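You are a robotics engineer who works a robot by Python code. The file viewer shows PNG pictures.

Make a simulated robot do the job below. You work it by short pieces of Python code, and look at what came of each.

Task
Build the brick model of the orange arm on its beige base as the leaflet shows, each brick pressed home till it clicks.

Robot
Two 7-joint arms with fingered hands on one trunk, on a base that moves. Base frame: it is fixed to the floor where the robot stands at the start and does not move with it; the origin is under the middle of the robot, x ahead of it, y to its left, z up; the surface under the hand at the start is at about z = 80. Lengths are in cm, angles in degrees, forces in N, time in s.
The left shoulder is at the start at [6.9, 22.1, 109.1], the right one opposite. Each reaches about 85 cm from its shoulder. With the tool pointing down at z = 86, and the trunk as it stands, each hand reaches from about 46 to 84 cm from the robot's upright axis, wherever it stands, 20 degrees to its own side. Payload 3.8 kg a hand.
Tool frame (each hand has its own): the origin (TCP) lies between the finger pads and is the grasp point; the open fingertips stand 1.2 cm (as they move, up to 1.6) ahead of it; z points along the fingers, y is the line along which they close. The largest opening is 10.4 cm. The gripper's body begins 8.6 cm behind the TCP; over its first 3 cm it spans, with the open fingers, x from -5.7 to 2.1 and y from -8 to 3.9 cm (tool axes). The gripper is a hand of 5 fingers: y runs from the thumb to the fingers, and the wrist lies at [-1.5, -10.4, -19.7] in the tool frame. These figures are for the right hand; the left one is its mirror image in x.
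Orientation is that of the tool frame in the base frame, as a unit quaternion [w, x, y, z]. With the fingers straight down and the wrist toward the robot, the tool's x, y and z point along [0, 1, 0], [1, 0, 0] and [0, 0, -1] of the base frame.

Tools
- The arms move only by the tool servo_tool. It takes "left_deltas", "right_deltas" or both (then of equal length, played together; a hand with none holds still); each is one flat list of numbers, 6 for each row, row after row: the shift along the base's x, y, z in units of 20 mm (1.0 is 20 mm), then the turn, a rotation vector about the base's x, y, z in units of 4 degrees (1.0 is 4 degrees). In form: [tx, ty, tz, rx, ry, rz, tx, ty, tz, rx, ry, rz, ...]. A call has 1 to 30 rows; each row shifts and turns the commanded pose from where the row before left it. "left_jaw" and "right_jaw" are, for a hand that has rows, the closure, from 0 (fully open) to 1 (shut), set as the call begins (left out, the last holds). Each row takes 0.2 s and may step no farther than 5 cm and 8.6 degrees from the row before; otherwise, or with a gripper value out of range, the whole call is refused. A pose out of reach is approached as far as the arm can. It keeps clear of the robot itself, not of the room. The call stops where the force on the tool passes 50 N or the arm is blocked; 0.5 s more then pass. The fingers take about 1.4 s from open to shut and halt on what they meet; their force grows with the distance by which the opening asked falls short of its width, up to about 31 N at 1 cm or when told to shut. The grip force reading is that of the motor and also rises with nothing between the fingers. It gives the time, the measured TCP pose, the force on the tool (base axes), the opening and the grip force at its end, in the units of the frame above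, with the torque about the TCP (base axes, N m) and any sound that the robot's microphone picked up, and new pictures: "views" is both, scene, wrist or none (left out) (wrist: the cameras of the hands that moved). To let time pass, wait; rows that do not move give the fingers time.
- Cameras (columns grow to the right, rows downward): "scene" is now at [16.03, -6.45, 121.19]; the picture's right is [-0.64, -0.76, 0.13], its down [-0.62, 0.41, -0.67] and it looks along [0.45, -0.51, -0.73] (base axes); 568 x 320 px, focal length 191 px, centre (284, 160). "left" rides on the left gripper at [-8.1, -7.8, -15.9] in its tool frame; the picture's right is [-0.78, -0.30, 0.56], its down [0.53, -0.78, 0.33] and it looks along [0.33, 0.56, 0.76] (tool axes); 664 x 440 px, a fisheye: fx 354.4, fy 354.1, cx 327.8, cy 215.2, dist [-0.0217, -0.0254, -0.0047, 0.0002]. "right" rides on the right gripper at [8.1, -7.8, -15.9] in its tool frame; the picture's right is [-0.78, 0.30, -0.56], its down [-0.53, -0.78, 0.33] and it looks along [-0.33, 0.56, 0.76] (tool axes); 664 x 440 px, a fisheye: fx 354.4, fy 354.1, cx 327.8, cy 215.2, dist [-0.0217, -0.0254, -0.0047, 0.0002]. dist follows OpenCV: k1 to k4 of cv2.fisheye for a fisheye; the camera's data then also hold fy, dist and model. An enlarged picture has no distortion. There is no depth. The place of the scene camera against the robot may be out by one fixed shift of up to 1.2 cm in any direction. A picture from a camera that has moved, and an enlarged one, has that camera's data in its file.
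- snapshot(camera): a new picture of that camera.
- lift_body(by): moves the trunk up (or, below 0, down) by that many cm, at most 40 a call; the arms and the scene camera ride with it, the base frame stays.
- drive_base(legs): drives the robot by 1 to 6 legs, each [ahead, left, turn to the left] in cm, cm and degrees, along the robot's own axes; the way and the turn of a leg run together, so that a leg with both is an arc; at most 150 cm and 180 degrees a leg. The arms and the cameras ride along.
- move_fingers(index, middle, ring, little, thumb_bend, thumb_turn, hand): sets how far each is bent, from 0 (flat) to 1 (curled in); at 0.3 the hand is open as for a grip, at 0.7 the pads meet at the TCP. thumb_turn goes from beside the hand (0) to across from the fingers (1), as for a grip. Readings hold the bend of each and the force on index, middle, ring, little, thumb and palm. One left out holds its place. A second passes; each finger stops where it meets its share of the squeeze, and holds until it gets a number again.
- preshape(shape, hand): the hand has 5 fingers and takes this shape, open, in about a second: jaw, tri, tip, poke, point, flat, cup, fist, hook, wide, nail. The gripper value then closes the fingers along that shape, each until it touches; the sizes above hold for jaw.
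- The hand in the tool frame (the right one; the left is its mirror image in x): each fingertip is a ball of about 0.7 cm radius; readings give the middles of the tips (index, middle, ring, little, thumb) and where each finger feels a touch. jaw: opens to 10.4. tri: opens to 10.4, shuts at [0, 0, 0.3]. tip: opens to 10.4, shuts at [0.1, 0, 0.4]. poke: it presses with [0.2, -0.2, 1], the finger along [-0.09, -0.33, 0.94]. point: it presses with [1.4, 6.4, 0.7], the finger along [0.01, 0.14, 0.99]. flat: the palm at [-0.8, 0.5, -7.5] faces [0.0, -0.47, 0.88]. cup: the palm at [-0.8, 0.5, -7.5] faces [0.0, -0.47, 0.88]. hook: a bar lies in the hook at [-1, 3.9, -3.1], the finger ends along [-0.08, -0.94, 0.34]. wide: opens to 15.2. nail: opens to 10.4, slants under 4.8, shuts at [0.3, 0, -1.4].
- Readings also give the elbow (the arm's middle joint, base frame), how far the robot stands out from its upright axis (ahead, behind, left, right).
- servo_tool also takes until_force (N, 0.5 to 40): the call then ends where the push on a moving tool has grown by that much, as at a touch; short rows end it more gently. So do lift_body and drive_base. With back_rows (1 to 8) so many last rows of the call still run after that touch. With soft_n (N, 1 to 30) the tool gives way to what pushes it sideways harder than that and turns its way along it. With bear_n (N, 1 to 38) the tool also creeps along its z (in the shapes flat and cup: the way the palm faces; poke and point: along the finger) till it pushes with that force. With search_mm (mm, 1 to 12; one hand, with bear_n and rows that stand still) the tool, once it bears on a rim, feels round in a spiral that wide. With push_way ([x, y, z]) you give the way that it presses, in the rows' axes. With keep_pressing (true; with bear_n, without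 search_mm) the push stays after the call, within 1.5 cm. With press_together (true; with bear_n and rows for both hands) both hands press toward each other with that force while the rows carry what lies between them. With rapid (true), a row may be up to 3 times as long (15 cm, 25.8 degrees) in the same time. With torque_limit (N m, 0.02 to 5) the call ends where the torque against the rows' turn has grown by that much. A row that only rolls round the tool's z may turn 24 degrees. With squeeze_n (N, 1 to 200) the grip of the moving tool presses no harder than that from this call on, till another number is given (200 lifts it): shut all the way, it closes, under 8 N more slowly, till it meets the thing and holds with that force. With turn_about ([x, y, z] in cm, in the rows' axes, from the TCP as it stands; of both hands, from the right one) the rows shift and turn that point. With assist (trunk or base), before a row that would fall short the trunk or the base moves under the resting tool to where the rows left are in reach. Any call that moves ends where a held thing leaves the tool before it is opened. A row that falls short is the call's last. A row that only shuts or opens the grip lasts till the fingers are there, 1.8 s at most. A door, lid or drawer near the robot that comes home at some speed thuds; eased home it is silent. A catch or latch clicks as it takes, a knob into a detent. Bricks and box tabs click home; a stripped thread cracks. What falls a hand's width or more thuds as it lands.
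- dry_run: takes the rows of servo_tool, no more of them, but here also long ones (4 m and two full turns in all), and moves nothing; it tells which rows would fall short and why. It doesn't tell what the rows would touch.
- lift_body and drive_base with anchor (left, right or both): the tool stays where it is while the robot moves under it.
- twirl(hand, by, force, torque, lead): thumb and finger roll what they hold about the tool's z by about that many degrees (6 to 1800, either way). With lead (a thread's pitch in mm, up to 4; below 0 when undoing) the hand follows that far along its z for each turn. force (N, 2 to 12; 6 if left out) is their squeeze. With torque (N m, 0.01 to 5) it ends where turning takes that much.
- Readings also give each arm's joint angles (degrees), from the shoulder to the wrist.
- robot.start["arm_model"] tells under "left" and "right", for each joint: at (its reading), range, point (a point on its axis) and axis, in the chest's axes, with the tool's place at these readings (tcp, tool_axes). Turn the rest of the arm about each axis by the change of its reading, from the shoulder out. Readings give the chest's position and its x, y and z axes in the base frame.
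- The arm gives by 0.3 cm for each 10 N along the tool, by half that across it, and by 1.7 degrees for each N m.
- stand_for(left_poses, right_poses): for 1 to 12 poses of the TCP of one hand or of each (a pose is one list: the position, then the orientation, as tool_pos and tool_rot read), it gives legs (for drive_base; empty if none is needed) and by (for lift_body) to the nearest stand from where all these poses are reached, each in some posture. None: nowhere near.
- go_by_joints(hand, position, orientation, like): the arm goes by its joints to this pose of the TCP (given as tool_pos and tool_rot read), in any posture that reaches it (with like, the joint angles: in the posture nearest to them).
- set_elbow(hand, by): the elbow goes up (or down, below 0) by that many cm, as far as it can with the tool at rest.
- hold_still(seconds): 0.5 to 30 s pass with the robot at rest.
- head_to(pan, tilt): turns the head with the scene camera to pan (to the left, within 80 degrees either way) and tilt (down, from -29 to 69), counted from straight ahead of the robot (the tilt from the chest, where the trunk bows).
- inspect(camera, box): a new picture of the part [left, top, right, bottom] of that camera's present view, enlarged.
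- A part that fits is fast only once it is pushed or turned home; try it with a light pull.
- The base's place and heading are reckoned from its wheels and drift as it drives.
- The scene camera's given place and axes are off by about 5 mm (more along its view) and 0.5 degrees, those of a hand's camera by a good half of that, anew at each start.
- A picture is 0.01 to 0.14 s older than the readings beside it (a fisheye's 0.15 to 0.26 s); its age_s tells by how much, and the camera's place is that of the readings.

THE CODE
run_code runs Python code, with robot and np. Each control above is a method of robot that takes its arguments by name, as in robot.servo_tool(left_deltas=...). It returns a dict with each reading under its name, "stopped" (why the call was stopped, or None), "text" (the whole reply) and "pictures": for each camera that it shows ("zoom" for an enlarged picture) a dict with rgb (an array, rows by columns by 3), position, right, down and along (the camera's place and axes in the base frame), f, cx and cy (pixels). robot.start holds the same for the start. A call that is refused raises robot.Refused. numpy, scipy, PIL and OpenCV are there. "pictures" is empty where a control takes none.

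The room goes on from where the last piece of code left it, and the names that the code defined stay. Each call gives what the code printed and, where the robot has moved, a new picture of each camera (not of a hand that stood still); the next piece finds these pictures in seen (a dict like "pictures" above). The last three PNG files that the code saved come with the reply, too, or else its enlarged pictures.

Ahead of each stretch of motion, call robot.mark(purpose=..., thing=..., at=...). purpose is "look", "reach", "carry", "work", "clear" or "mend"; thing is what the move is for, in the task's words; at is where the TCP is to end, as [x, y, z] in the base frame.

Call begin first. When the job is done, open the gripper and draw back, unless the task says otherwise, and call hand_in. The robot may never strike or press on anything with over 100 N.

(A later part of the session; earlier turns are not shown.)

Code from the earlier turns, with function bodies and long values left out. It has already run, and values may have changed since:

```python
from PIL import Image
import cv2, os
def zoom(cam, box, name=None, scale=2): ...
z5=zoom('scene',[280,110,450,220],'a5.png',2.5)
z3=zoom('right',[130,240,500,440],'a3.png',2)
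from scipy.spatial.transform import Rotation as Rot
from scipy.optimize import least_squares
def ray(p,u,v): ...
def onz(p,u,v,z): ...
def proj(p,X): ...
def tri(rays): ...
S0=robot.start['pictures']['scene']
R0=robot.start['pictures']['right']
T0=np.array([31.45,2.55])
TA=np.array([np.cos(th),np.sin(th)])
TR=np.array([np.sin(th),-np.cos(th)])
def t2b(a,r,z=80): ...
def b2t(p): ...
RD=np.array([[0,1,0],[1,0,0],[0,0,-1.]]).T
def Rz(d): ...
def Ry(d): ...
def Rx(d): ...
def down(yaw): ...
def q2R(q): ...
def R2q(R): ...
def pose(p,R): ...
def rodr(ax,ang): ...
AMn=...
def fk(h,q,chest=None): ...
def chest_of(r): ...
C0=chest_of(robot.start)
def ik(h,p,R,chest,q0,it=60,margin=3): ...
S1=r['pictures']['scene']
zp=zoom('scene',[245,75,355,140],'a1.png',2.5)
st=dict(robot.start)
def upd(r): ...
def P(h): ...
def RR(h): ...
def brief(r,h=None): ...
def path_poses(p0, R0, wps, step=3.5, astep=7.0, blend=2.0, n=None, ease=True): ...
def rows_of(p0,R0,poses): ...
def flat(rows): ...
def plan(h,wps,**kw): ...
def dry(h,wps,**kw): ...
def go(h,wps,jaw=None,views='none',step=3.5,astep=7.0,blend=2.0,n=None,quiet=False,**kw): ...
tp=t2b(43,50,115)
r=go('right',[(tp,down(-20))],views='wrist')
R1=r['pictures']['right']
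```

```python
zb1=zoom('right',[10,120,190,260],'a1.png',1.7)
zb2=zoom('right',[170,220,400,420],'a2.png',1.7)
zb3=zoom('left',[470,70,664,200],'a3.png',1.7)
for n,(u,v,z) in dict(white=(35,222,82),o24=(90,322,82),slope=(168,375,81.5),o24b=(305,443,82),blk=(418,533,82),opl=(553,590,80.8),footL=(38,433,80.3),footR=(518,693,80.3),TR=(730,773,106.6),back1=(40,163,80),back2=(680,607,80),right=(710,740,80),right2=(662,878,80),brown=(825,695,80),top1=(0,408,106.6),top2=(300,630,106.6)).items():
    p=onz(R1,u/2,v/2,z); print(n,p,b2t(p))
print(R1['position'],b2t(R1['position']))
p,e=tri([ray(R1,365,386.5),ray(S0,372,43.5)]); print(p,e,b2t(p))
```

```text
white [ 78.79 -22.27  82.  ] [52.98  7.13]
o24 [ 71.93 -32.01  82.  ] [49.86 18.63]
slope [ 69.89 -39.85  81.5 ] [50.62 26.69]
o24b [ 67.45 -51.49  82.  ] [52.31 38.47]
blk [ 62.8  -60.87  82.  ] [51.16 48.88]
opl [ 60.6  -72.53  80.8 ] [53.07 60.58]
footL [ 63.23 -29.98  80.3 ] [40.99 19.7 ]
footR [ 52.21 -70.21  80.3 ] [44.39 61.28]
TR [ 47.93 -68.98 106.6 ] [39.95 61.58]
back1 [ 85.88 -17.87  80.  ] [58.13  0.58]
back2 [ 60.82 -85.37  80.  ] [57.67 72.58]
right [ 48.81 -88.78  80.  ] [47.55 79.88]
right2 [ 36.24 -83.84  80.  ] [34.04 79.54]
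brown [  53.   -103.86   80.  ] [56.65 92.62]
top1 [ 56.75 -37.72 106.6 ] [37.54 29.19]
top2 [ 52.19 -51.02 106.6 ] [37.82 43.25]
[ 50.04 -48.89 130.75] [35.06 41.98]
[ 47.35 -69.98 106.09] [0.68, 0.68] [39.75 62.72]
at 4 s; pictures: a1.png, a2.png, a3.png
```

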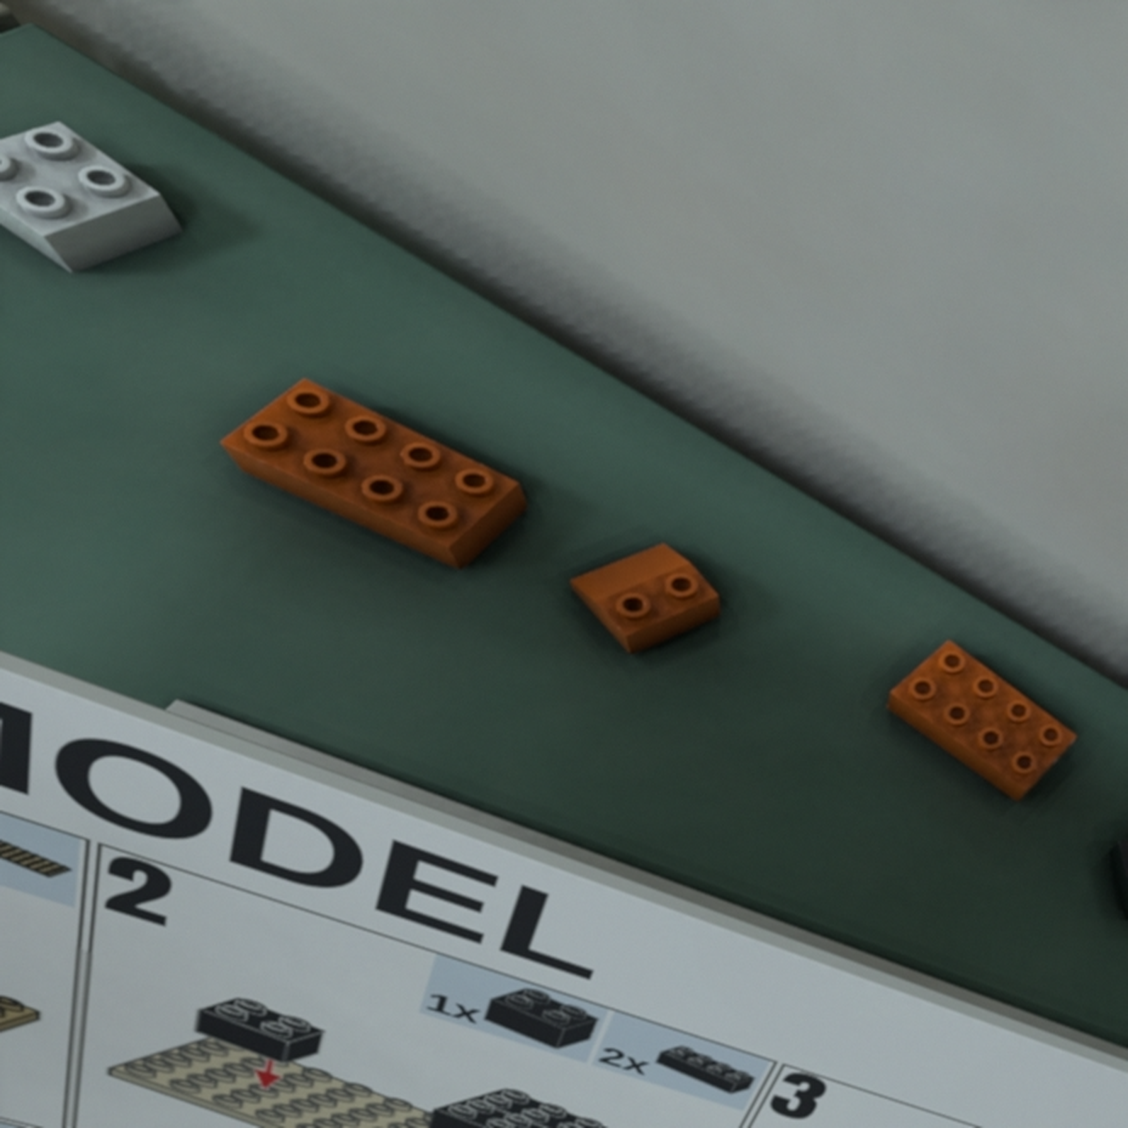

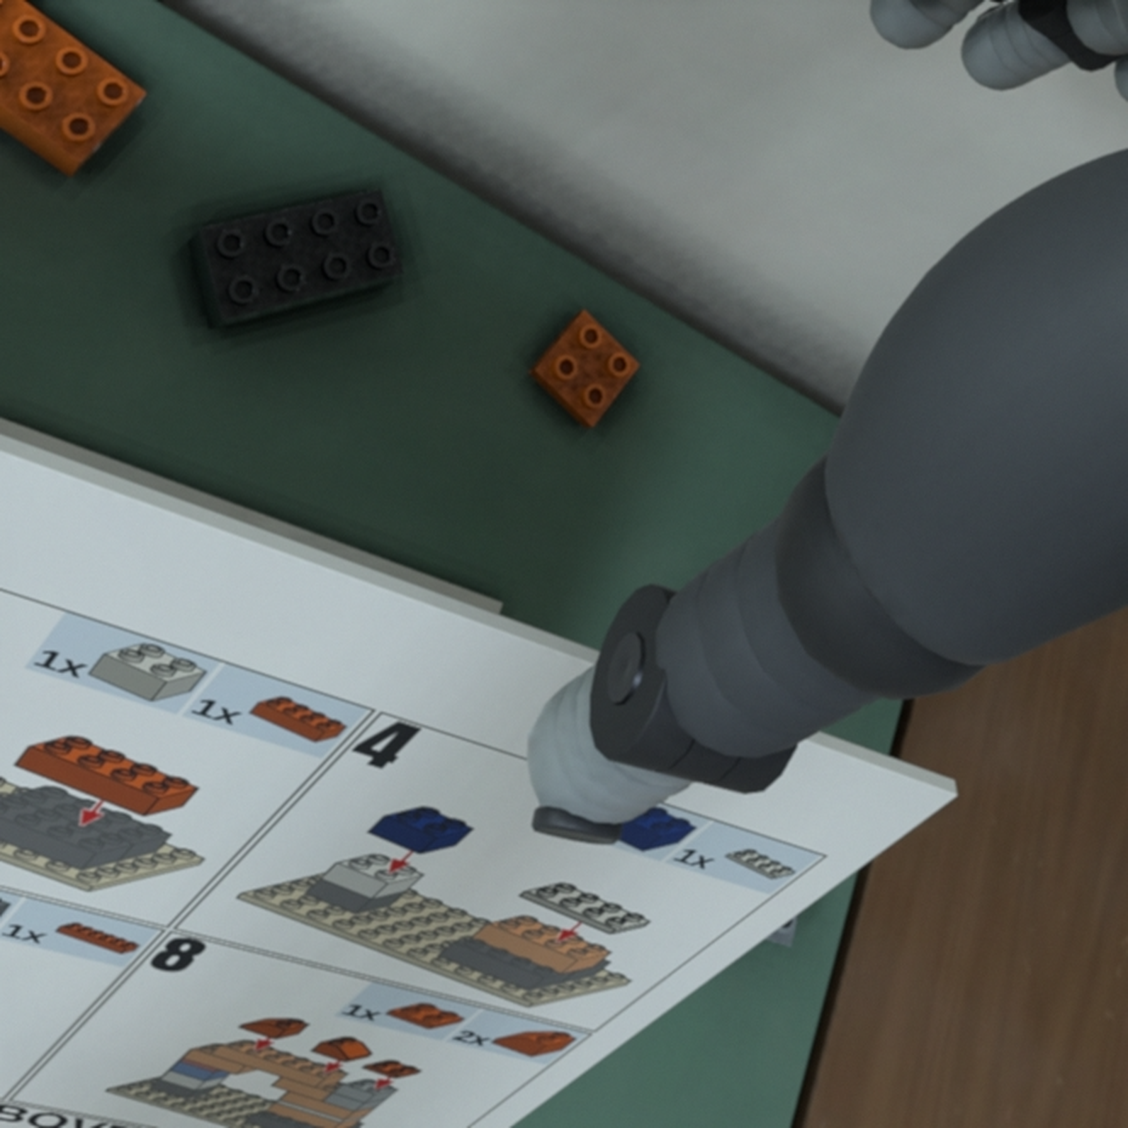

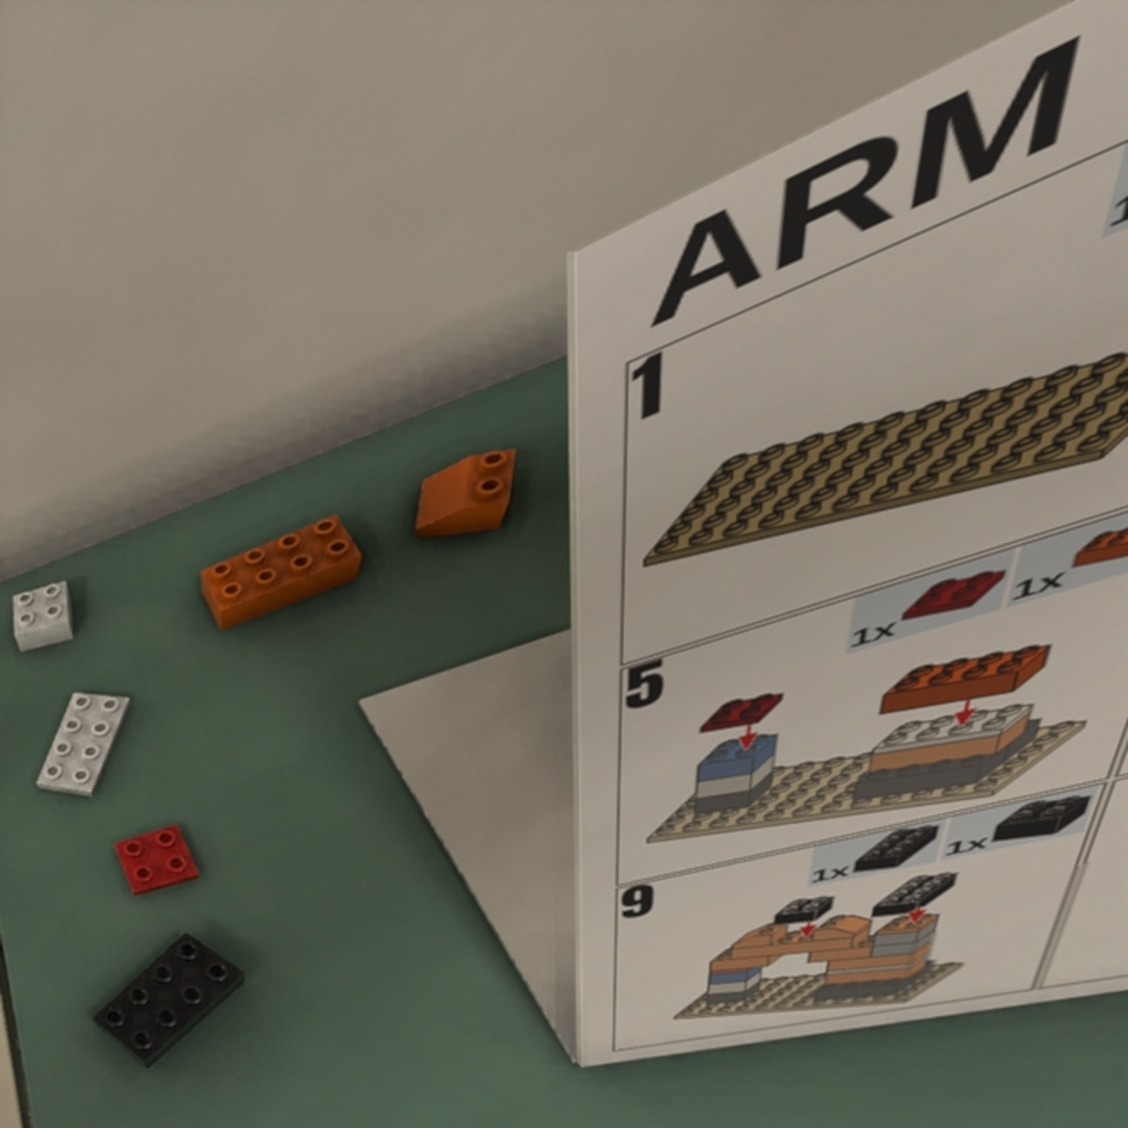

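```python
robot.mark(purpose='look',thing='bricks at the right end of the table',at=st['right_tool_pos'])
r=upd(robot.head_to(pan=-62,tilt=25))
S2=r['pictures']['scene']
Image.fromarray(S2['rgb']).resize((1420,800),Image.LANCZOS).save('a1.png')
print({k:v for k,v in S2.items() if k!='rgb'})
```

```text
{'position': array([ 14.08,  -9.4 , 124.12]), 'right': array([-0.86, -0.47,  0.18]), 'down': array([-0.38,  0.37, -0.85]), 'along': array([ 0.33, -0.8 , -0.5 ]), 'f': 190.8, 'cx': 284.0, 'cy': 160.0, 'age_s': 0.084}
at 5 s; pictures: scene, a1.png
```

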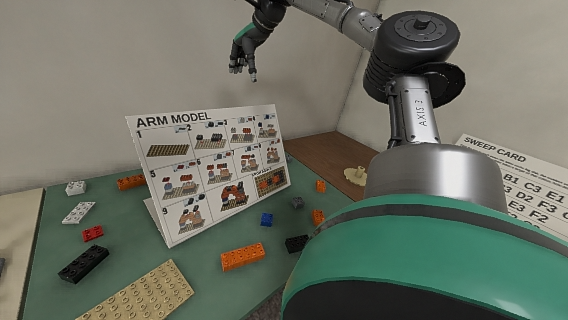

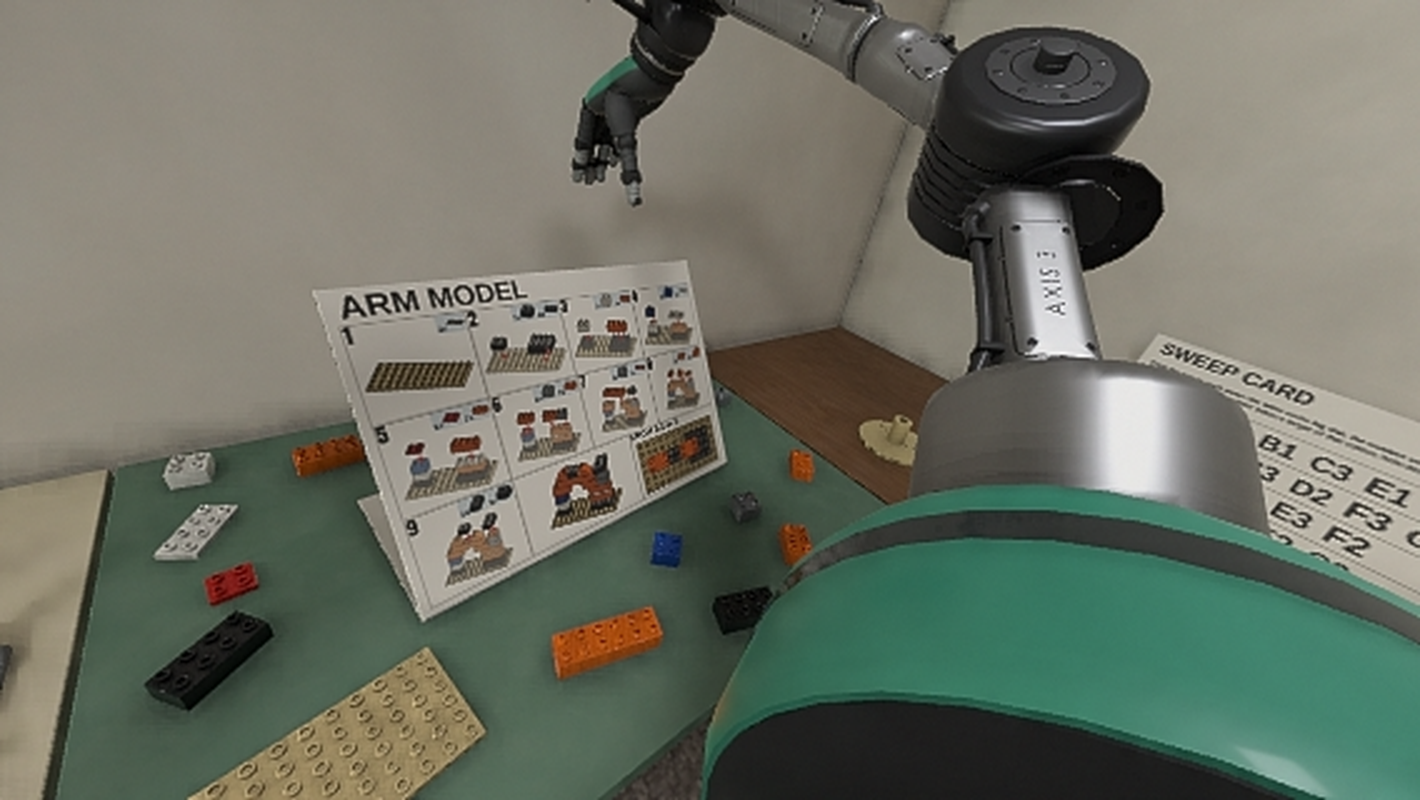

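```python
def topview(p,a0=-10,a1=65,r0=-10,r1=95,res=6,z=80):
    A,Rr=np.meshgrid(np.arange(a1,a0,-1/res),np.arange(r0,r1,1/res),indexing='ij')
    X=np.stack([T0[0]+A*TA[0]+Rr*TR[0],T0[1]+A*TA[1]+Rr*TR[1],np.full_like(A,z)],-1).reshape(-1,3)
    uv=proj(p,X).astype(np.float32); uv[((X-p['position'])@p['along'])<=0]=-1
    uv=uv.reshape(A.shape+(2,))
    return cv2.remap(np.ascontiguousarray(p['rgb']),uv[...,0]-0.5,uv[...,1]-0.5,cv2.INTER_CUBIC)
ims=[topview(p) for p in [S0,S1,R0,R1]]
Image.fromarray(np.vstack([np.hstack(ims[:2]),np.hstack(ims[2:])])).save('a1.png')
```

```text
at 5 s; pictures: a1.png
```

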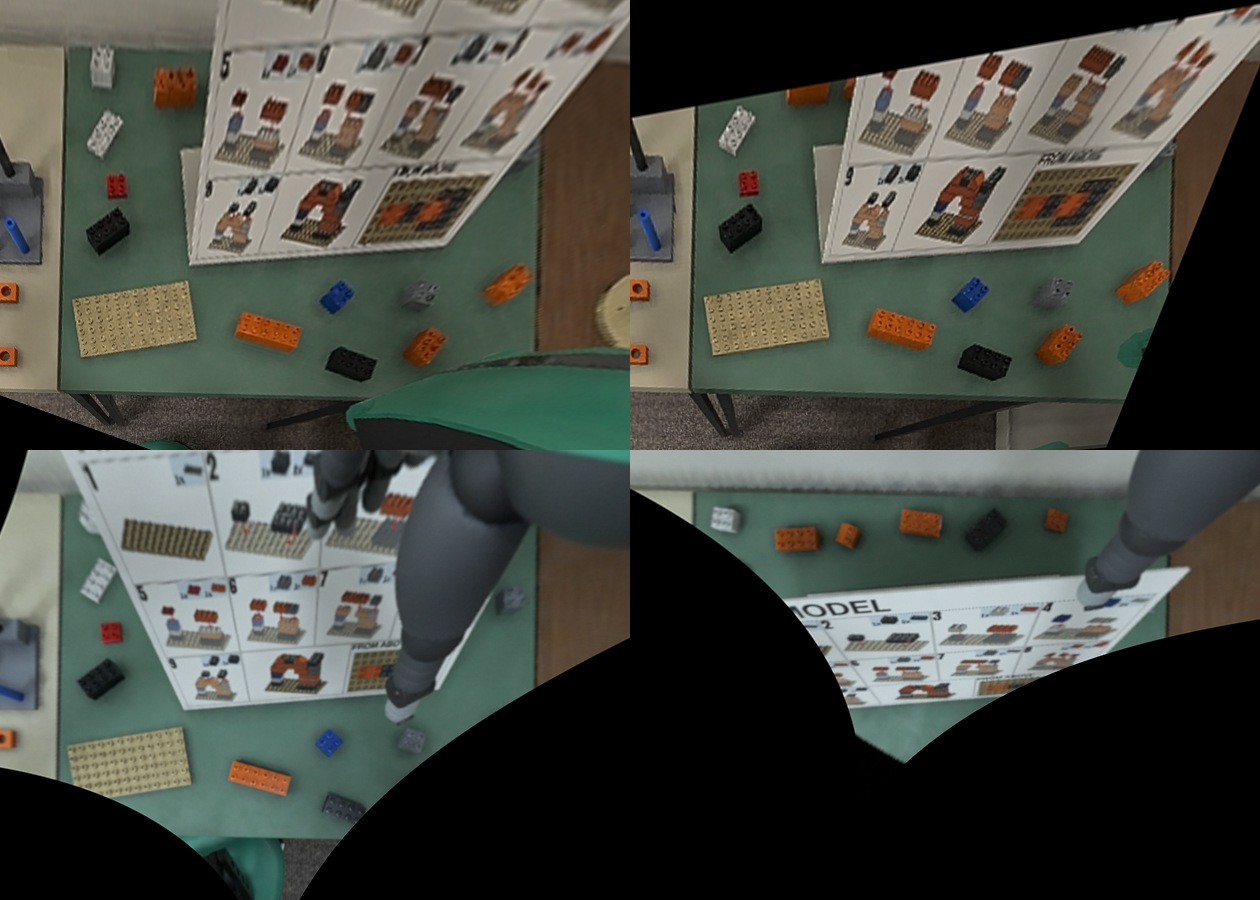

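```python
robot.mark(purpose='look',thing='clearance of the hand behind the leaflet',at=st['right_tool_pos'])
r=upd(robot.head_to(pan=-52,tilt=2))
S3=r['pictures']['scene']
C=chest_of(st); p,R,pts,axs=fk('right',st['right_joint angles'],C)
uv=proj(S3,np.vstack([p,pts[3:]])); print(uv)
zh=zoom('scene',[uv[3,0]-90,uv[3,1]-35,uv[3,0]+110,uv[3,1]+110])
im=cv2.resize(zh['rgb'],None,fx=2.5,fy=2.5,interpolation=cv2.INTER_CUBIC)
def drawsph(im,z,X,rad,s,col=(255,0,0)):
    u=proj(z,X)[0]*s; d=(X-z['position'])@z['along']; cv2.circle(im,(int(u[0]),int(u[1])),int(rad*z['f']/d*s),col,1)
for X,rad in [(pts[5],4.5),(pts[6],4),(pts[4],4),((pts[4]+pts[5])/2,4),(p+R@np.array([8.1,-7.8,-15.9]),3),(p,0.5)]: drawsph(im,zh,X,rad,2.5)
Image.fromarray(im).save('a1.png')
```

```text
[[283.07 167.74]
 [440.63 171.23]
 [389.91 137.71]
 [317.79 109.57]
 [307.68 124.42]]
at 6 s; pictures: scene, a1.png
```

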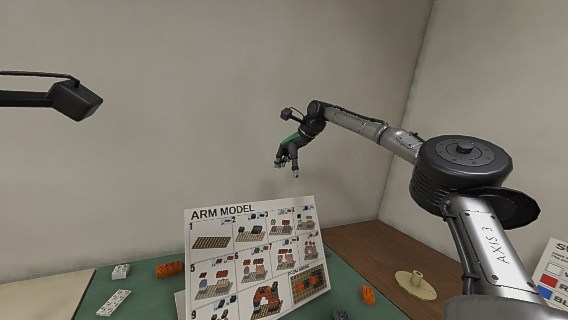

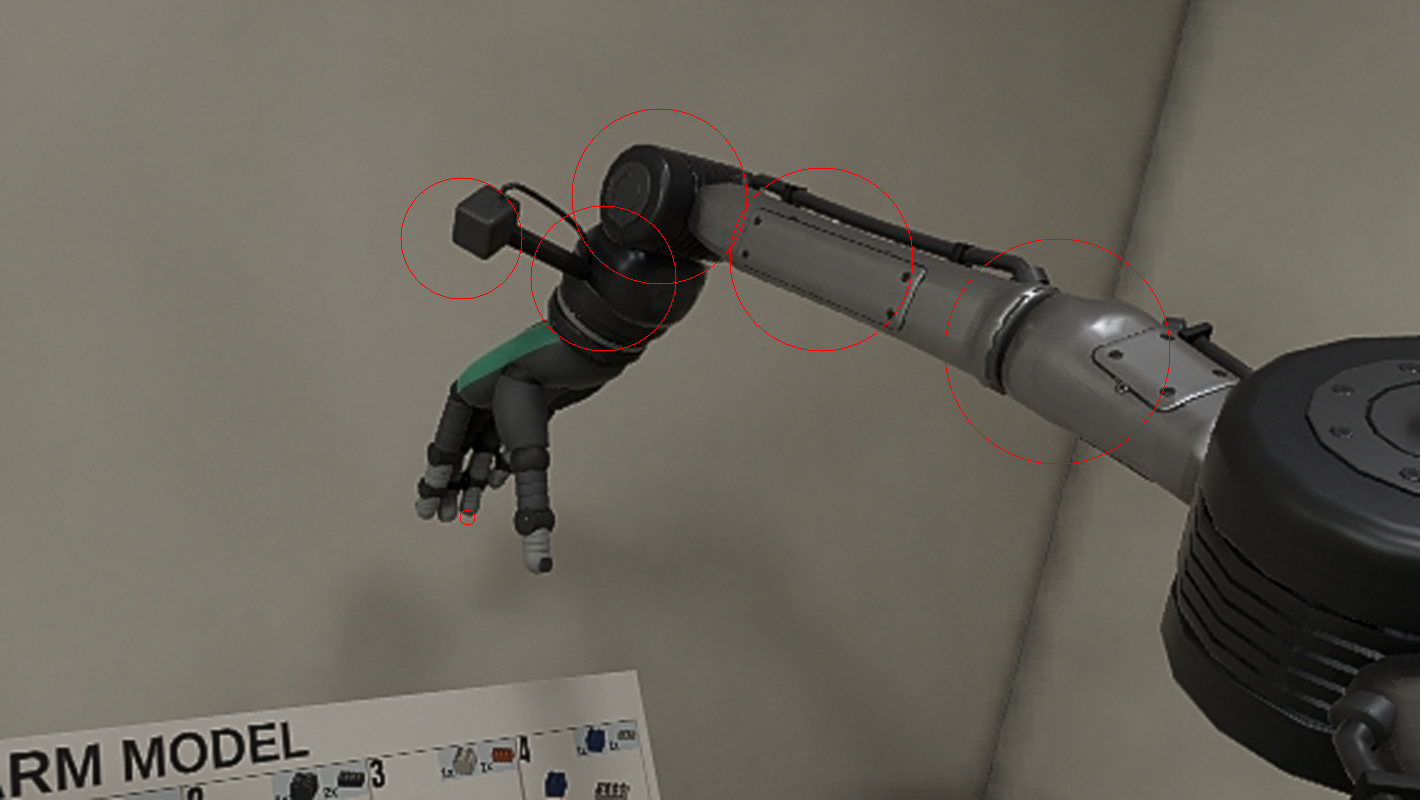

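```python
Z={h:fk(h,[0]*7) for h in AMn}
def wrap(a): return (a+180)%360-180
def aik(h,p,R,chest,phis=np.arange(0,360,10),margin=4):
    # all postures (n,7) for a tool pose
    cp,cR=chest; sg=1 if h=='left' else -1
    p0,R0_,pts0,_=Z[h]; Sh=pts0[1]; E=pts0[3]-Sh; Wv=pts0[5]-pts0[3]
    wt=R0_.T@(pts0[5]-p0)
    W=cR.T@(p+R@wt-cp)-Sh; Rt=cR.T@R; d=np.linalg.norm(W)
    l1=np.linalg.norm(E[[0,2]]); l2=np.linalg.norm(Wv[[0,2]])
    c=(d*d-l1*l1-l2*l2)/(2*l1*l2)
    if c>0.9995 or c<-1: return np.zeros((0,7))
    off=np.arctan2(E[0],-E[2])-np.arctan2(Wv[0],-Wv[2])
    q4=np.arccos(c)+off
    R4=rodr([0,-1,0],q4); w0=E+R4@Wv; w0/=np.linalg.norm(w0); u=W/d
    ax=np.cross(w0,u); s=np.linalg.norm(ax); Rref=rodr(ax/s,np.arctan2(s,w0@u))
    Rs=Rot.from_rotvec(np.radians(phis)[:,None]*u).as_matrix()@Rref
    e=Rot.from_matrix(Rs).as_euler('YXZ',degrees=True)
    Rw=np.transpose(Rs@R4,(0,2,1))@Rt@R0_.T
    w=Rot.from_matrix(Rw).as_euler('ZYZ',degrees=True)
    out=[]
    for e_ in (e,np.stack([e[:,0]+180,180-e[:,1],e[:,2]+180],1)):
        for w_ in (w,np.stack([w[:,0]+180,-w[:,1],w[:,2]+180],1)):
            out.append(wrap(np.stack([-e_[:,0],sg*e_[:,1],sg*e_[:,2],np.full(len(e),np.degrees(q4)),sg*w_[:,0],-w_[:,1],sg*w_[:,2]],1)))
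    q=np.vstack(out); m=AMn[h]['rng']
    return q[((q>=m[:,0]+margin)&(q<=m[:,1]-margin)).all(1)]
qq=aik('right',P('right'),RR('right'),C); print(len(qq)); 
print(max(np.linalg.norm(fk('right',q,C)[0]-P('right')) for q in qq),max(np.abs(fk('right',q,C)[1]-RR('right')).max() for q in qq))
qq=aik('left',P('left'),RR('left'),C,margin=-1); print(len(qq),max(np.linalg.norm(fk('left',q,C)[0]-P('left')) for q in qq),max(np.abs(fk('left',q,C)[1]-RR('left')).max() for q in qq))
for n,(pic,u,v,z) in dict(corner=(S2,840/2.5,328/2.5,80),corner3=(S3,378,219,80),brownback=(S3,330,227,80),BR=(S3,329,287.5,80),BL=(S2,424/2.5,620/2.5,80),BR2=(S2,727/2.5,464/2.5,80)).items():
    p=onz(pic,u,v,z); print(n,p,b2t(p))
# trunk reach probes
for x in [75,80,85,90,95]:
    r=robot.stand_for(right_poses=[pose([x,-22,86],down(0))]); print(x,r['text'].replace('\n',' '))
for x in [80,85,90,95]:
    r=robot.dry_run(right_deltas=flat(rows_of(P('right'),RR('right'),[(np.array([x,-22,86.]),down(0))]))); print(x,r['text'].split('fingertips at')[0])
```

```text
52
0.04540093851889083 0.0003570092994431356
18 0.033468246129522185 0.0003914155566390851
corner [  34.6  -143.25   80.  ] [ 52.82 135.93]
corner3 [  34.66 -144.61   80.  ] [ 53.35 137.18]
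brownback [  50.62 -104.49   80.  ] [54.62 94.03]
BR [ 32.75 -65.25  80.  ] [24.41 63.27]
BL [ 43.73 -24.68  80.  ] [20.85 21.39]
BR2 [ 32.01 -64.98  80.  ] [23.62 63.27]
75 legs: [[0.0, 0.0, 15.0]] by: -10.0
80 legs: [[0.0, 0.0, 30.0]] by: -10.0
85 legs: [[0.0, -15.0, 0.0], [0.0, 0.0, 60.0]] by: -10.0
90 legs: [[7.5, -22.5, 0.0], [0.0, 0.0, 90.0]] by: -10.0
95 legs: [[30.0, 37.5, 0.0], [0.0, 0.0, 30.0]] by: 0.0
80 right hand would fall short: row 1 (row 1: joint 1, 2 at its end (1 is at the shoulder); short by 9.8 cm and 4.0 degrees; the last pose is in reach with the trunk moved by -15.0 cm; with assist the robot looks for a place from which the rows are in reach)
right 
85 right hand would fall short: row 1 (row 1: joint 1, 2 at its end (1 is at the shoulder); short by 16.9 cm and 6.0 degrees; no clear posture reaches the last pose from here; it does with the base 10.0 cm ahead and 0.0 to the left; with assist the robot looks for a place from which the rows are in reach)
right 
90 right hand would fall short: row 1 (row 1: joint 1, 2 at its end (1 is at the shoulder); short by 23.5 cm and 8.0 degrees; no clear posture reaches the last pose from here; it does with the base 10.0 cm ahead and 0.0 to the left and the trunk moved by -15.0; with assist the robot looks for a place from which the rows are in reach)
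right 
95 right hand would fall short: row 1 (row 1: joint 1, 2 at its end (1 is at the shoulder); short by 30.5 cm and 10.0 degrees; no clear posture reaches the last pose from here; it does with the base 20.0 cm ahead and 0.0 to the left; with assist the robot looks for a place from which the rows are in reach)
right
at 6 s; pictures: scene
```

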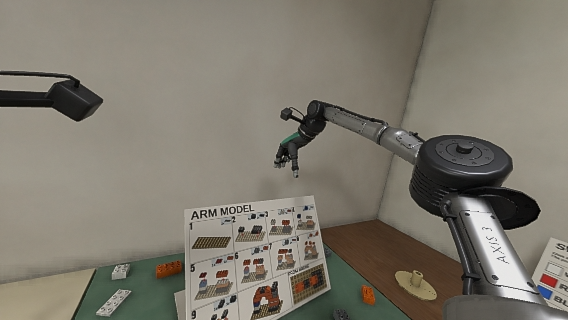

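```python
LF=np.array([t2b(21.0,21.2,80),t2b(24.4,63.3,80),t2b(39.9,62.1,106.5),t2b(36.5,20.0,106.5)])
WALL=58.8
def dist_leaf(X,LF_=None):
    L=LF if LF_ is None else LF_
    e1=L[1]-L[0]; l1=np.linalg.norm(e1); e1/=l1; e2=L[3]-L[0]; e2=e2-e1*(e2@e1); l2=np.linalg.norm(e2); e2/=l2
    d=X-L[0]; s=np.clip(d@e1,0,l1); t=np.clip(d@e2,0,l2)
    return np.linalg.norm(d-s[:,None]*e1-t[:,None]*e2,axis=1)-0.3
def dist_env(X):
    a=(X[:,:2]-T0)@TA
    dl=dist_leaf(X); dw=WALL-a
    dr=np.full(len(X),99.)
    for c in (t2b(33.9,-13.7),t2b(33.6,-6.9)):
        dr=np.minimum(dr,np.hypot(np.linalg.norm(X[:,:2]-c[:2],axis=1),np.maximum(X[:,2]-99,0))-0.8)
    return np.minimum(np.minimum(dl,dw),dr)
def hand_sph(h,w=5):
    s=[]
    for x in (0.6,-1.1,-2.8,-4.4):
        yy=w/2+0.7
        if x>-2: s+=[(x,yy,0.3,0.8)]
        s+=[(x,max(yy,2.6)+0.3,-2.5,1.1),(x,max(yy*0.8,2.8),-5.5,1.2),(x,2.0,-9,1.7),(x,-1,-11.5,1.9)]
    s+=[(0,-w/2-0.7,0.2,0.8),(0,-w/2-1.2,-2.5,1.1),(0,-4.5,-6,1.5),(-0.3,-4.5,-9.5,2.4),(-1.5,-5.3,-13,3.4),(-1.5,-8,-16.4,4.2),(-1.5,-10.4,-19.7,4.2),(8.5,-8.5,-16.8,2.4),(4.5,-8.3,-16.6,1.0)]
    s=np.array(s)
    if h=='left': s[:,0]*=-1
    return s
def hand_clear(h,p,R,w=5):
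    s=hand_sph(h,w); X=p+s[:,:3]@R.T
    return (dist_env(X)-s[:,3]).min()
def arm_clear(h,q,chest):
    _,_,pts,_=fk(h,q,chest)
    t=np.linspace(0,1,12)[:,None]
    X=np.vstack([pts[5]+(pts[4]-pts[5])*t,pts[4]+(pts[3]-pts[4])*t[::4],pts[3:4],pts[1]+(pts[3]-pts[1])*t[::2]])
    rad=np.r_[np.full(12,3.0),np.full(3,3.6),7,np.full(6,5.0)]
    dt=np.hypot(np.maximum(-(X[:,:2]-T0)@TA,0),X[:,2]-80)
    return (np.minimum(dist_env(X),dt)-rad).min()
def chest_model(a,r,head,z,fx=None,pitch=None):
    # head: heading relative to table normal
    if fx is None: fx=np.interp(z,[92,110,125,140],[10,3,0,0]); pitch=np.interp(z,[92,110,125,140],[30,12,0,0])
    R=Rz(head-20); return t2b(a,r,z)+R@np.array([fx,0,0]),R@Ry(pitch)
Ry_chk=chest_model(-28.7,13.2,20,110); print(Ry_chk[0],Ry_chk[1],C[1])
```

```text
[  2.97  -0.04 110.  ] [[ 0.98  0.    0.21]
 [ 0.    1.    0.  ]
 [-0.21  0.    0.98]] [[ 0.98  0.    0.21]
 [ 0.    1.   -0.  ]
 [-0.21  0.    0.98]]
at 6 s; pictures: none, as the robot has not moved
```

```python
from scipy import ndimage as ndi
PITCH=1.6; HB=1.92; HP=0.64; HS=0.45; RO=0.47; RI=0.28; ZT=80.0
def studs_of(kind):
    nx,ny,h,sl=kind
    g=[((i-(nx-1)/2)*PITCH,(j-(ny-1)/2)*PITCH) for i in range(nx) for j in range(ny) if not(sl and i==nx-1)]
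    return np.array(g)
# kind=(nx,ny,height,slope) ; origin = middle of the underside; slope falls toward +x
def model_edges(kind,cam_local,sub=None):
    nx,ny,h,sl=kind; pts=[];tan=[];lab=[]
    an=np.linspace(0,2*np.pi,20,endpoint=False)
    S=studs_of(kind)
    for k,(x,y) in enumerate(S):
        if sub is not None and not sub(x,y): continue
        for rr,lb in ((RO,0),(RI,1)):
            pts.append(np.stack([x+rr*np.cos(an),y+rr*np.sin(an),np.full(len(an),h+HS)],1)); tan.append(np.stack([-np.sin(an),np.cos(an),0*an],1)); lab+= [lb]*len(an)
    X=nx*PITCH/2-0.01;Y=ny*PITCH/2-0.01
    def seg(a,b,lb):
        a=np.array(a,float);b=np.array(b,float);L=np.linalg.norm(b-a);n=max(2,int(L/0.15))
        t=(np.arange(n)+0.5)/n; q=a+(b-a)*t[:,None]
        # drop points hidden by own studs
        d=cam_local-q; ok=np.ones(n,bool)
        for zz in (h+0.05,h+HS/2,h+HS):
            s=(zz-q[:,2])/d[:,2]; c=q[:,:2]+d[:,:2]*s[:,None]
            ok&=~((np.linalg.norm(c[:,None]-S[None],axis=2).min(1)<RO+0.08)&(s>0))
        if sub is not None: ok&=np.array([sub(*w[:2]) for w in q])
        pts.append(q[ok]);tan.append(np.tile((b-a)/L,(ok.sum(),1)));lab.extend([lb]*ok.sum())
    Xt=0 if sl else X
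    top=[(-X,-Y,h),(Xt,-Y,h),(Xt,Y,h),(-X,Y,h)]
    for i in range(4): seg(top[i],top[(i+1)%4],2)
    c=cam_local; vis=[c[1]<-Y,c[0]>X,c[1]>Y,c[0]<-X]; bot=[(-X,-Y,0),(X,-Y,0),(X,Y,0),(-X,Y,0)]
    for i in range(4):
        if vis[i]: seg(bot[i],bot[(i+1)%4],3)
        if (vis[i] or vis[i-1]) and h>1 and not(sl and i in(1,2)): seg(bot[i],(bot[i][0],bot[i][1],h),4)
    return np.vstack(pts),np.vstack(tan),np.array(lab)
def prep(p,sig=0.8):
    key='_g%.1f'%sig
    if key not in p:
        I=np.sqrt(p['rgb'].astype(np.float32)+4)
        p[key]=(np.stack([ndi.gaussian_filter(I[...,c],sig,order=(0,1)) for c in range(3)],-1),np.stack([ndi.gaussian_filter(I[...,c],sig,order=(1,0)) for c in range(3)],-1))
    return p[key]
OFF=0.5
def samp(G,uv):
    sh=uv.shape[:-1]; u=(uv.reshape(-1,2)-OFF).astype(np.float32); n=len(u); m=int(np.ceil(n/1000))*1000
    u=np.vstack([u,np.zeros((m-n,2),np.float32)]).reshape(-1,1000,2)
    return cv2.remap(G,u[...,0],u[...,1],cv2.INTER_LINEAR,borderValue=0).reshape(m,-1)[:n].reshape(sh+(-1,))
def coarse(p,kind,pos,R,span=1.2,yspan=10,dy=2.5,ds=0.08,sub=None):
    # search in the brick's own plane
    cam=R.T@(p['position']-pos); pts,tan,lab=model_edges(kind,cam,sub); 
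    keep=np.arange(len(pts))[::max(1,len(pts)//260)]; pts,tan=pts[keep],tan[keep]
    ppc=p['f']/((pos-p['position'])@p['along']); gx,gy=prep(p,max(0.8,round(ppc*0.04,1)))
    g=np.arange(-span,span+1e-6,ds); D=np.stack(np.meshgrid(g,g,indexing='ij'),-1).reshape(-1,2); D3=np.c_[D,0*D[:,0]]@R.T
    best=(-1,)
    for y in np.arange(-yspan,yspan+1e-6,dy):
        Ry_=R@Rz(y); W=pos+pts@Ry_.T; u0=proj(p,W); t=proj(p,W+0.01*tan@Ry_.T)-u0; t/=np.linalg.norm(t,axis=1)[:,None]
        uv=proj(p,(W[None]+D3[:,None]).reshape(-1,3)).reshape(len(D),-1,2)
        a=samp(gx,uv);b=samp(gy,uv)
        gn=np.linalg.norm(a*(-t[:,1])[None,:,None]+b*t[:,0][None,:,None],axis=-1); gt=np.linalg.norm(a*t[:,0][None,:,None]+b*t[:,1][None,:,None],axis=-1)
        s=((gn-gt)/(np.hypot(gn,gt)+0.08)).mean(1); i=s.argmax()
        if s[i]>best[0]: best=(s[i],pos+D3[i],Ry_)
    return best
def edge_obs(p,kind,pos,R,rng_cm,sub=None,mask=None):
    cam=R.T@(p['position']-pos); pts,tan,lab=model_edges(kind,cam,sub)
    W=pos+pts@R.T; u0=proj(p,W); t=proj(p,W+0.01*tan@R.T)-u0; t/=np.linalg.norm(t,axis=1)[:,None]; n=np.c_[-t[:,1],t[:,0]]
    ppc=p['f']/((pos-p['position'])@p['along']); gx,gy=prep(p,max(0.7,round(ppc*0.015,1)))
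    k=max(1.5,rng_cm*ppc); s=np.linspace(-k,k,21); uv=u0[:,None]+s[None,:,None]*n[:,None]
    a=samp(gx,uv);b=samp(gy,uv)
    gn=np.linalg.norm(a*n[:,0,None,None]+b*n[:,1,None,None],axis=-1); gt=np.linalg.norm(a*t[:,0,None,None]+b*t[:,1,None,None],axis=-1)
    pk=np.zeros_like(gn,bool); pk[:,1:-1]=(gn[:,1:-1]>gn[:,:-2])&(gn[:,1:-1]>=gn[:,2:])&(gn[:,1:-1]>1.5*gt[:,1:-1])
    sc=gn*pk*np.exp(-0.5*(s/k*1.2)**2); i=np.clip(sc.argmax(1),1,19); j=np.arange(len(i)); ok=sc[j,i]>0.03
    H,Wd=p['rgb'].shape[:2]; ok&=(u0[:,0]>k+2)&(u0[:,0]<Wd-k-2)&(u0[:,1]>k+2)&(u0[:,1]<H-k-2)
    if mask is not None: ok&=mask(p,W)
    den=gn[j,i-1]-2*gn[j,i]+gn[j,i+1]; off=np.clip(0.5*(gn[j,i-1]-gn[j,i+1])/np.minimum(den,-1e-9),-1,1)
    d=s[i]+off*(s[1]-s[0]); w=np.sqrt(gn[j,i]/(gn[j,i]+0.15))
    return dict(p=p,pts=pts[ok],n=n[ok],u=(u0+d[:,None]*n)[ok],w=w[ok],ppc=ppc,lab=lab[ok],d=d[ok]/ppc,N=len(pts))
def refine(ps,kind,pos,R,dof=(0,1,5),sub=None,mask=None,rngs=(0.14,0.1,0.07,0.06,0.05),prior=None):
    if isinstance(ps,dict): ps=[ps]
    pos=np.array(pos,float); dof=list(dof); p00=pos.copy(); R00=R.copy()
    for rg in rngs:
        obs=[edge_obs(p,kind,pos,R,rg,sub,mask) for p in ps]
        def app(x):
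            v=np.zeros(6); v[dof]=x; return pos+v[:3],Rot.from_rotvec(v[3:]*0.1).as_matrix()@R
        def res(x):
            a,b=app(x); out=[o['w']*((proj(o['p'],a+o['pts']@b.T)-o['u'])*o['n']).sum(1)/o['ppc'] for o in obs]
            return np.concatenate(out)
        s=least_squares(res,np.zeros(len(dof)),loss='cauchy',f_scale=rg/4); pos,R=app(s.x)
    e=res(np.zeros(len(dof))); info=dict(n=len(e),N=sum(o['N'] for o in obs),mad=round(float(np.median(np.abs(e))),4))
    return pos,R,info,obs
def ypr(R): return Rot.from_matrix(R).as_euler('ZYX',degrees=True)
def overlay(p,items,name=None,s=2.0,crop=None,gamma=0.7):
    im=(255*(p['rgb']/255.)**gamma).astype(np.uint8); im=cv2.resize(im,None,fx=s,fy=s,interpolation=cv2.INTER_CUBIC); allu=[]
    for k,(kind,pos,R) in enumerate(items):
        pts,_,_=model_edges(kind,R.T@(p['position']-pos)); u=proj(p,pos+pts@R.T)*s-0.5; allu.append(u)
        for x,y in u:
            if abs(x)<1e4 and abs(y)<1e4: cv2.circle(im,(int(round(x*16)),int(round(y*16))),14,[(0,255,0),(255,0,255),(0,255,255)][k%3],-1,cv2.LINE_AA,4)
    if crop:
        u=np.vstack(allu); lo=np.maximum(u.min(0)-crop,0).astype(int); hi=(u.max(0)+crop).astype(int); im=im[lo[1]:hi[1],lo[0]:hi[0]]
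    if name: Image.fromarray(im).save(name)
    return im
BASE=(12,6,HP,0)
# base plate: x along its length, toward the right (columns 0..11)
s,pos,R=coarse(zp,BASE,np.array([38.1,-13.0,80.]),Rz(-101),span=0.8,yspan=2,dy=0.5); print(s,pos,ypr(R))
pos,R,info,obs=refine(zp,BASE,pos,R,dof=(0,1,2,5)); print(pos,ypr(R),info)
pos,R,info,obs=refine(zp,BASE,pos,R,dof=range(6)); print(pos,ypr(R),info)
o=obs[0]
for l in range(4): print(l,(o['lab']==l).sum(),np.median(o['d'][o['lab']==l]))
overlay(zp,[(BASE,pos,R)],'a1.png',2.5)
```

```text
0.8046918231921331 [ 38.2  -13.34  80.  ] [-101.    0.    0.]
[ 38.06 -13.3   80.21] [-101.1    0.     0. ] {'n': 3294, 'N': 3333, 'mad': 0.0129}
[ 38.06 -13.3   80.21] [-101.04    0.11    0.12] {'n': 3296, 'N': 3333, 'mad': 0.0125}
0 1410 -0.013284707406758113
1 1440 0.010643397312941238
2 326 -0.0003943149832523611
3 120 -0.031959851709709955
at 6 s; pictures: a1.png
```

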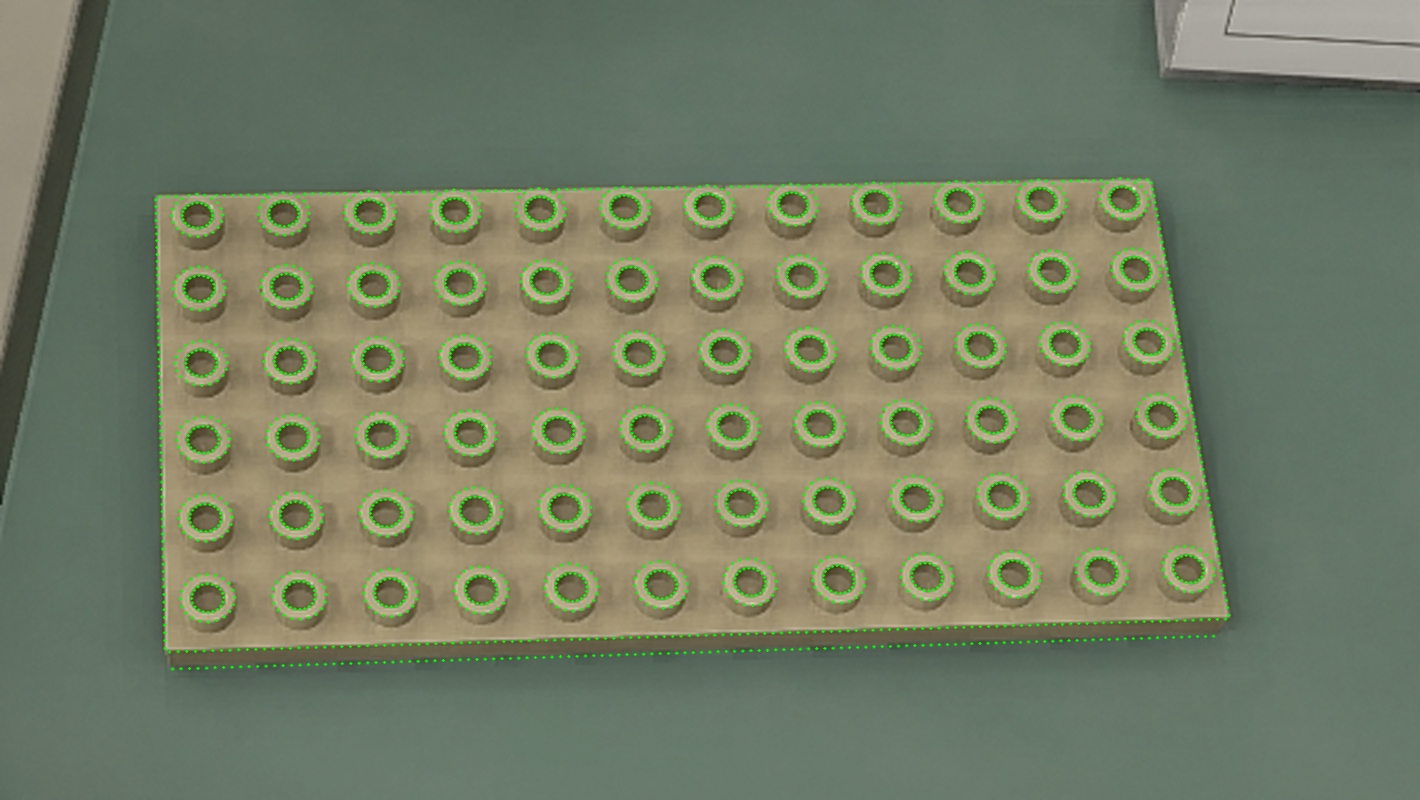

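```python
PL0=(pos.copy(),R.copy())
K22=(2,2,HB,0);K23=(3,2,HB,0);K24=(4,2,HB,0);K26=(6,2,HB,0);P22=(2,2,HP,0);P24=(4,2,HP,0);SL=(2,2,HB,1)
def findb(p,kind,xy,yaw=None,z=ZT,span=1.0,yspan=None,dof=(0,1,5)):
    if yaw is None: yaw=0; yspan=180 if kind[3] else (45 if kind[0]==kind[1] else 90)
    s,pos,R=coarse(p,kind,np.array([xy[0],xy[1],z]),Rz(yaw),span=span,yspan=yspan or 9,dy=3,ds=0.1)
    pos,R,info,_=refine(p,kind,pos,R,dof=dof); info['s']=round(float(s),2)
    return pos,R,info
zl=zoom('left',[470,70,664,200])
B={}
lst=[('white',K22,zl,(78.6,-22.2)),('wpl',P24,zl,(68.6,-18.8)),('red',P22,zl,(60.2,-17.7)),('blkL',K24,zl,(53.4,-13.7)),('o24a',K24,zb1,(71.9,-32)),('slopeA',SL,zb1,(69.9,-39.8)),('o24b',K24,zb1,(67.4,-51.5)),('blkB',K24,zb2,(62.8,-60.9)),('opl',P22,zb2,(60.6,-72.5)),
('o26',K26,z5,(28.3,-32.5)),('blue',K22,z5,(30,-45.2)),('blkF',K24,z5,(18.8,-43.3)),('grayF',K22,z5,(25.4,-57.6)),('o23a',K23,z5,(17.4,-55.5)),('o23b',K23,z5,(22.2,-71.8)),('grayB',K22,z3,(41.8,-81))]
tiles=[]
for n,k,pic,xy in lst:
    pos,R,info=findb(pic,k,xy,span=1.2)
    B[n]=dict(kind=k,pos=pos,yaw=ypr(R)[0]); print(n,pos,'table',b2t(pos),'yaw',round(ypr(R)[0],1),'rel table',round(ypr(R)[0]+20,1),info)
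    tiles.append(cv2.resize(overlay(pic,[(k,pos,R)],s=2.5,crop=25),(300,240)))
Image.fromarray(np.vstack([np.hstack(tiles[i:i+4]) for i in range(0,16,4)])).save('a1.png')
```

```text
white [ 78.33 -22.09  80.  ] table [52.48  7.12] yaw -28.1 rel table -8.1 {'n': 269, 'N': 312, 'mad': 0.0382, 's': 0.59}
wpl [ 69.22 -19.06  80.  ] table [42.88  7.39] yaw -50.6 rel table -30.6 {'n': 422, 'N': 505, 'mad': 0.0295, 's': 0.68}
red [ 60.72 -17.95  80.  ] table [34.51  9.25] yaw -15.6 rel table 4.4 {'n': 277, 'N': 286, 'mad': 0.0294, 's': 0.72}
blkL [ 53.78 -14.02  80.  ] table [26.65  7.93] yaw -74.0 rel table -54.0 {'n': 495, 'N': 545, 'mad': 0.0364, 's': 0.55}
o24a [ 71.92 -31.76  80.  ] table [49.76 18.4 ] yaw 73.4 rel table 93.4 {'n': 529, 'N': 545, 'mad': 0.0182, 's': 0.57}
slopeA [ 69.89 -39.58  80.  ] table [50.53 26.44] yaw 48.1 rel table 68.1 {'n': 194, 'N': 208, 'mad': 0.0166, 's': 0.61}
o24b [ 67.52 -51.6   80.  ] table [52.42 38.55] yaw 62.0 rel table 82.0 {'n': 519, 'N': 545, 'mad': 0.0195, 's': 0.73}
blkB [ 62.94 -61.17  80.  ] table [51.39 49.1 ] yaw -66.8 rel table -46.8 {'n': 491, 'N': 545, 'mad': 0.0172, 's': 0.48}
opl [ 60.56 -72.82  80.  ] table [53.13 60.87] yaw -35.6 rel table -15.6 {'n': 257, 'N': 286, 'mad': 0.015, 's': 0.76}
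o26 [ 28.39 -32.45  80.  ] table [ 9.1  33.94] yaw 54.2 rel table 74.2 {'n': 702, 'N': 746, 'mad': 0.0186, 's': 0.64}
blue [ 29.92 -44.97  80.  ] table [14.81 45.18] yaw 27.0 rel table 47.0 {'n': 270, 'N': 309, 'mad': 0.0298, 's': 0.59}
blkF [ 18.86 -43.4   80.  ] table [ 3.88 47.48] yaw 49.6 rel table 69.6 {'n': 481, 'N': 521, 'mad': 0.0286, 's': 0.57}
grayF [ 25.53 -57.64  80.  ] table [15.02 58.59] yaw -36.7 rel table -16.7 {'n': 255, 'N': 300, 'mad': 0.0317, 's': 0.46}
o23a [ 17.43 -55.51  80.  ] table [ 6.69 59.35] yaw -57.8 rel table -37.8 {'n': 381, 'N': 410, 'mad': 0.0371, 's': 0.59}
o23b [ 22.31 -71.73  80.  ] table [16.82 72.93] yaw -67.1 rel table -47.1 {'n': 368, 'N': 415, 'mad': 0.0376, 's': 0.53}
grayB [ 42.99 -80.52  80.  ] table [39.25 74.12] yaw -17.9 rel table 2.1 {'n': 272, 'N': 305, 'mad': 0.0454, 's': 0.53}
at 6 s; pictures: a1.png
```

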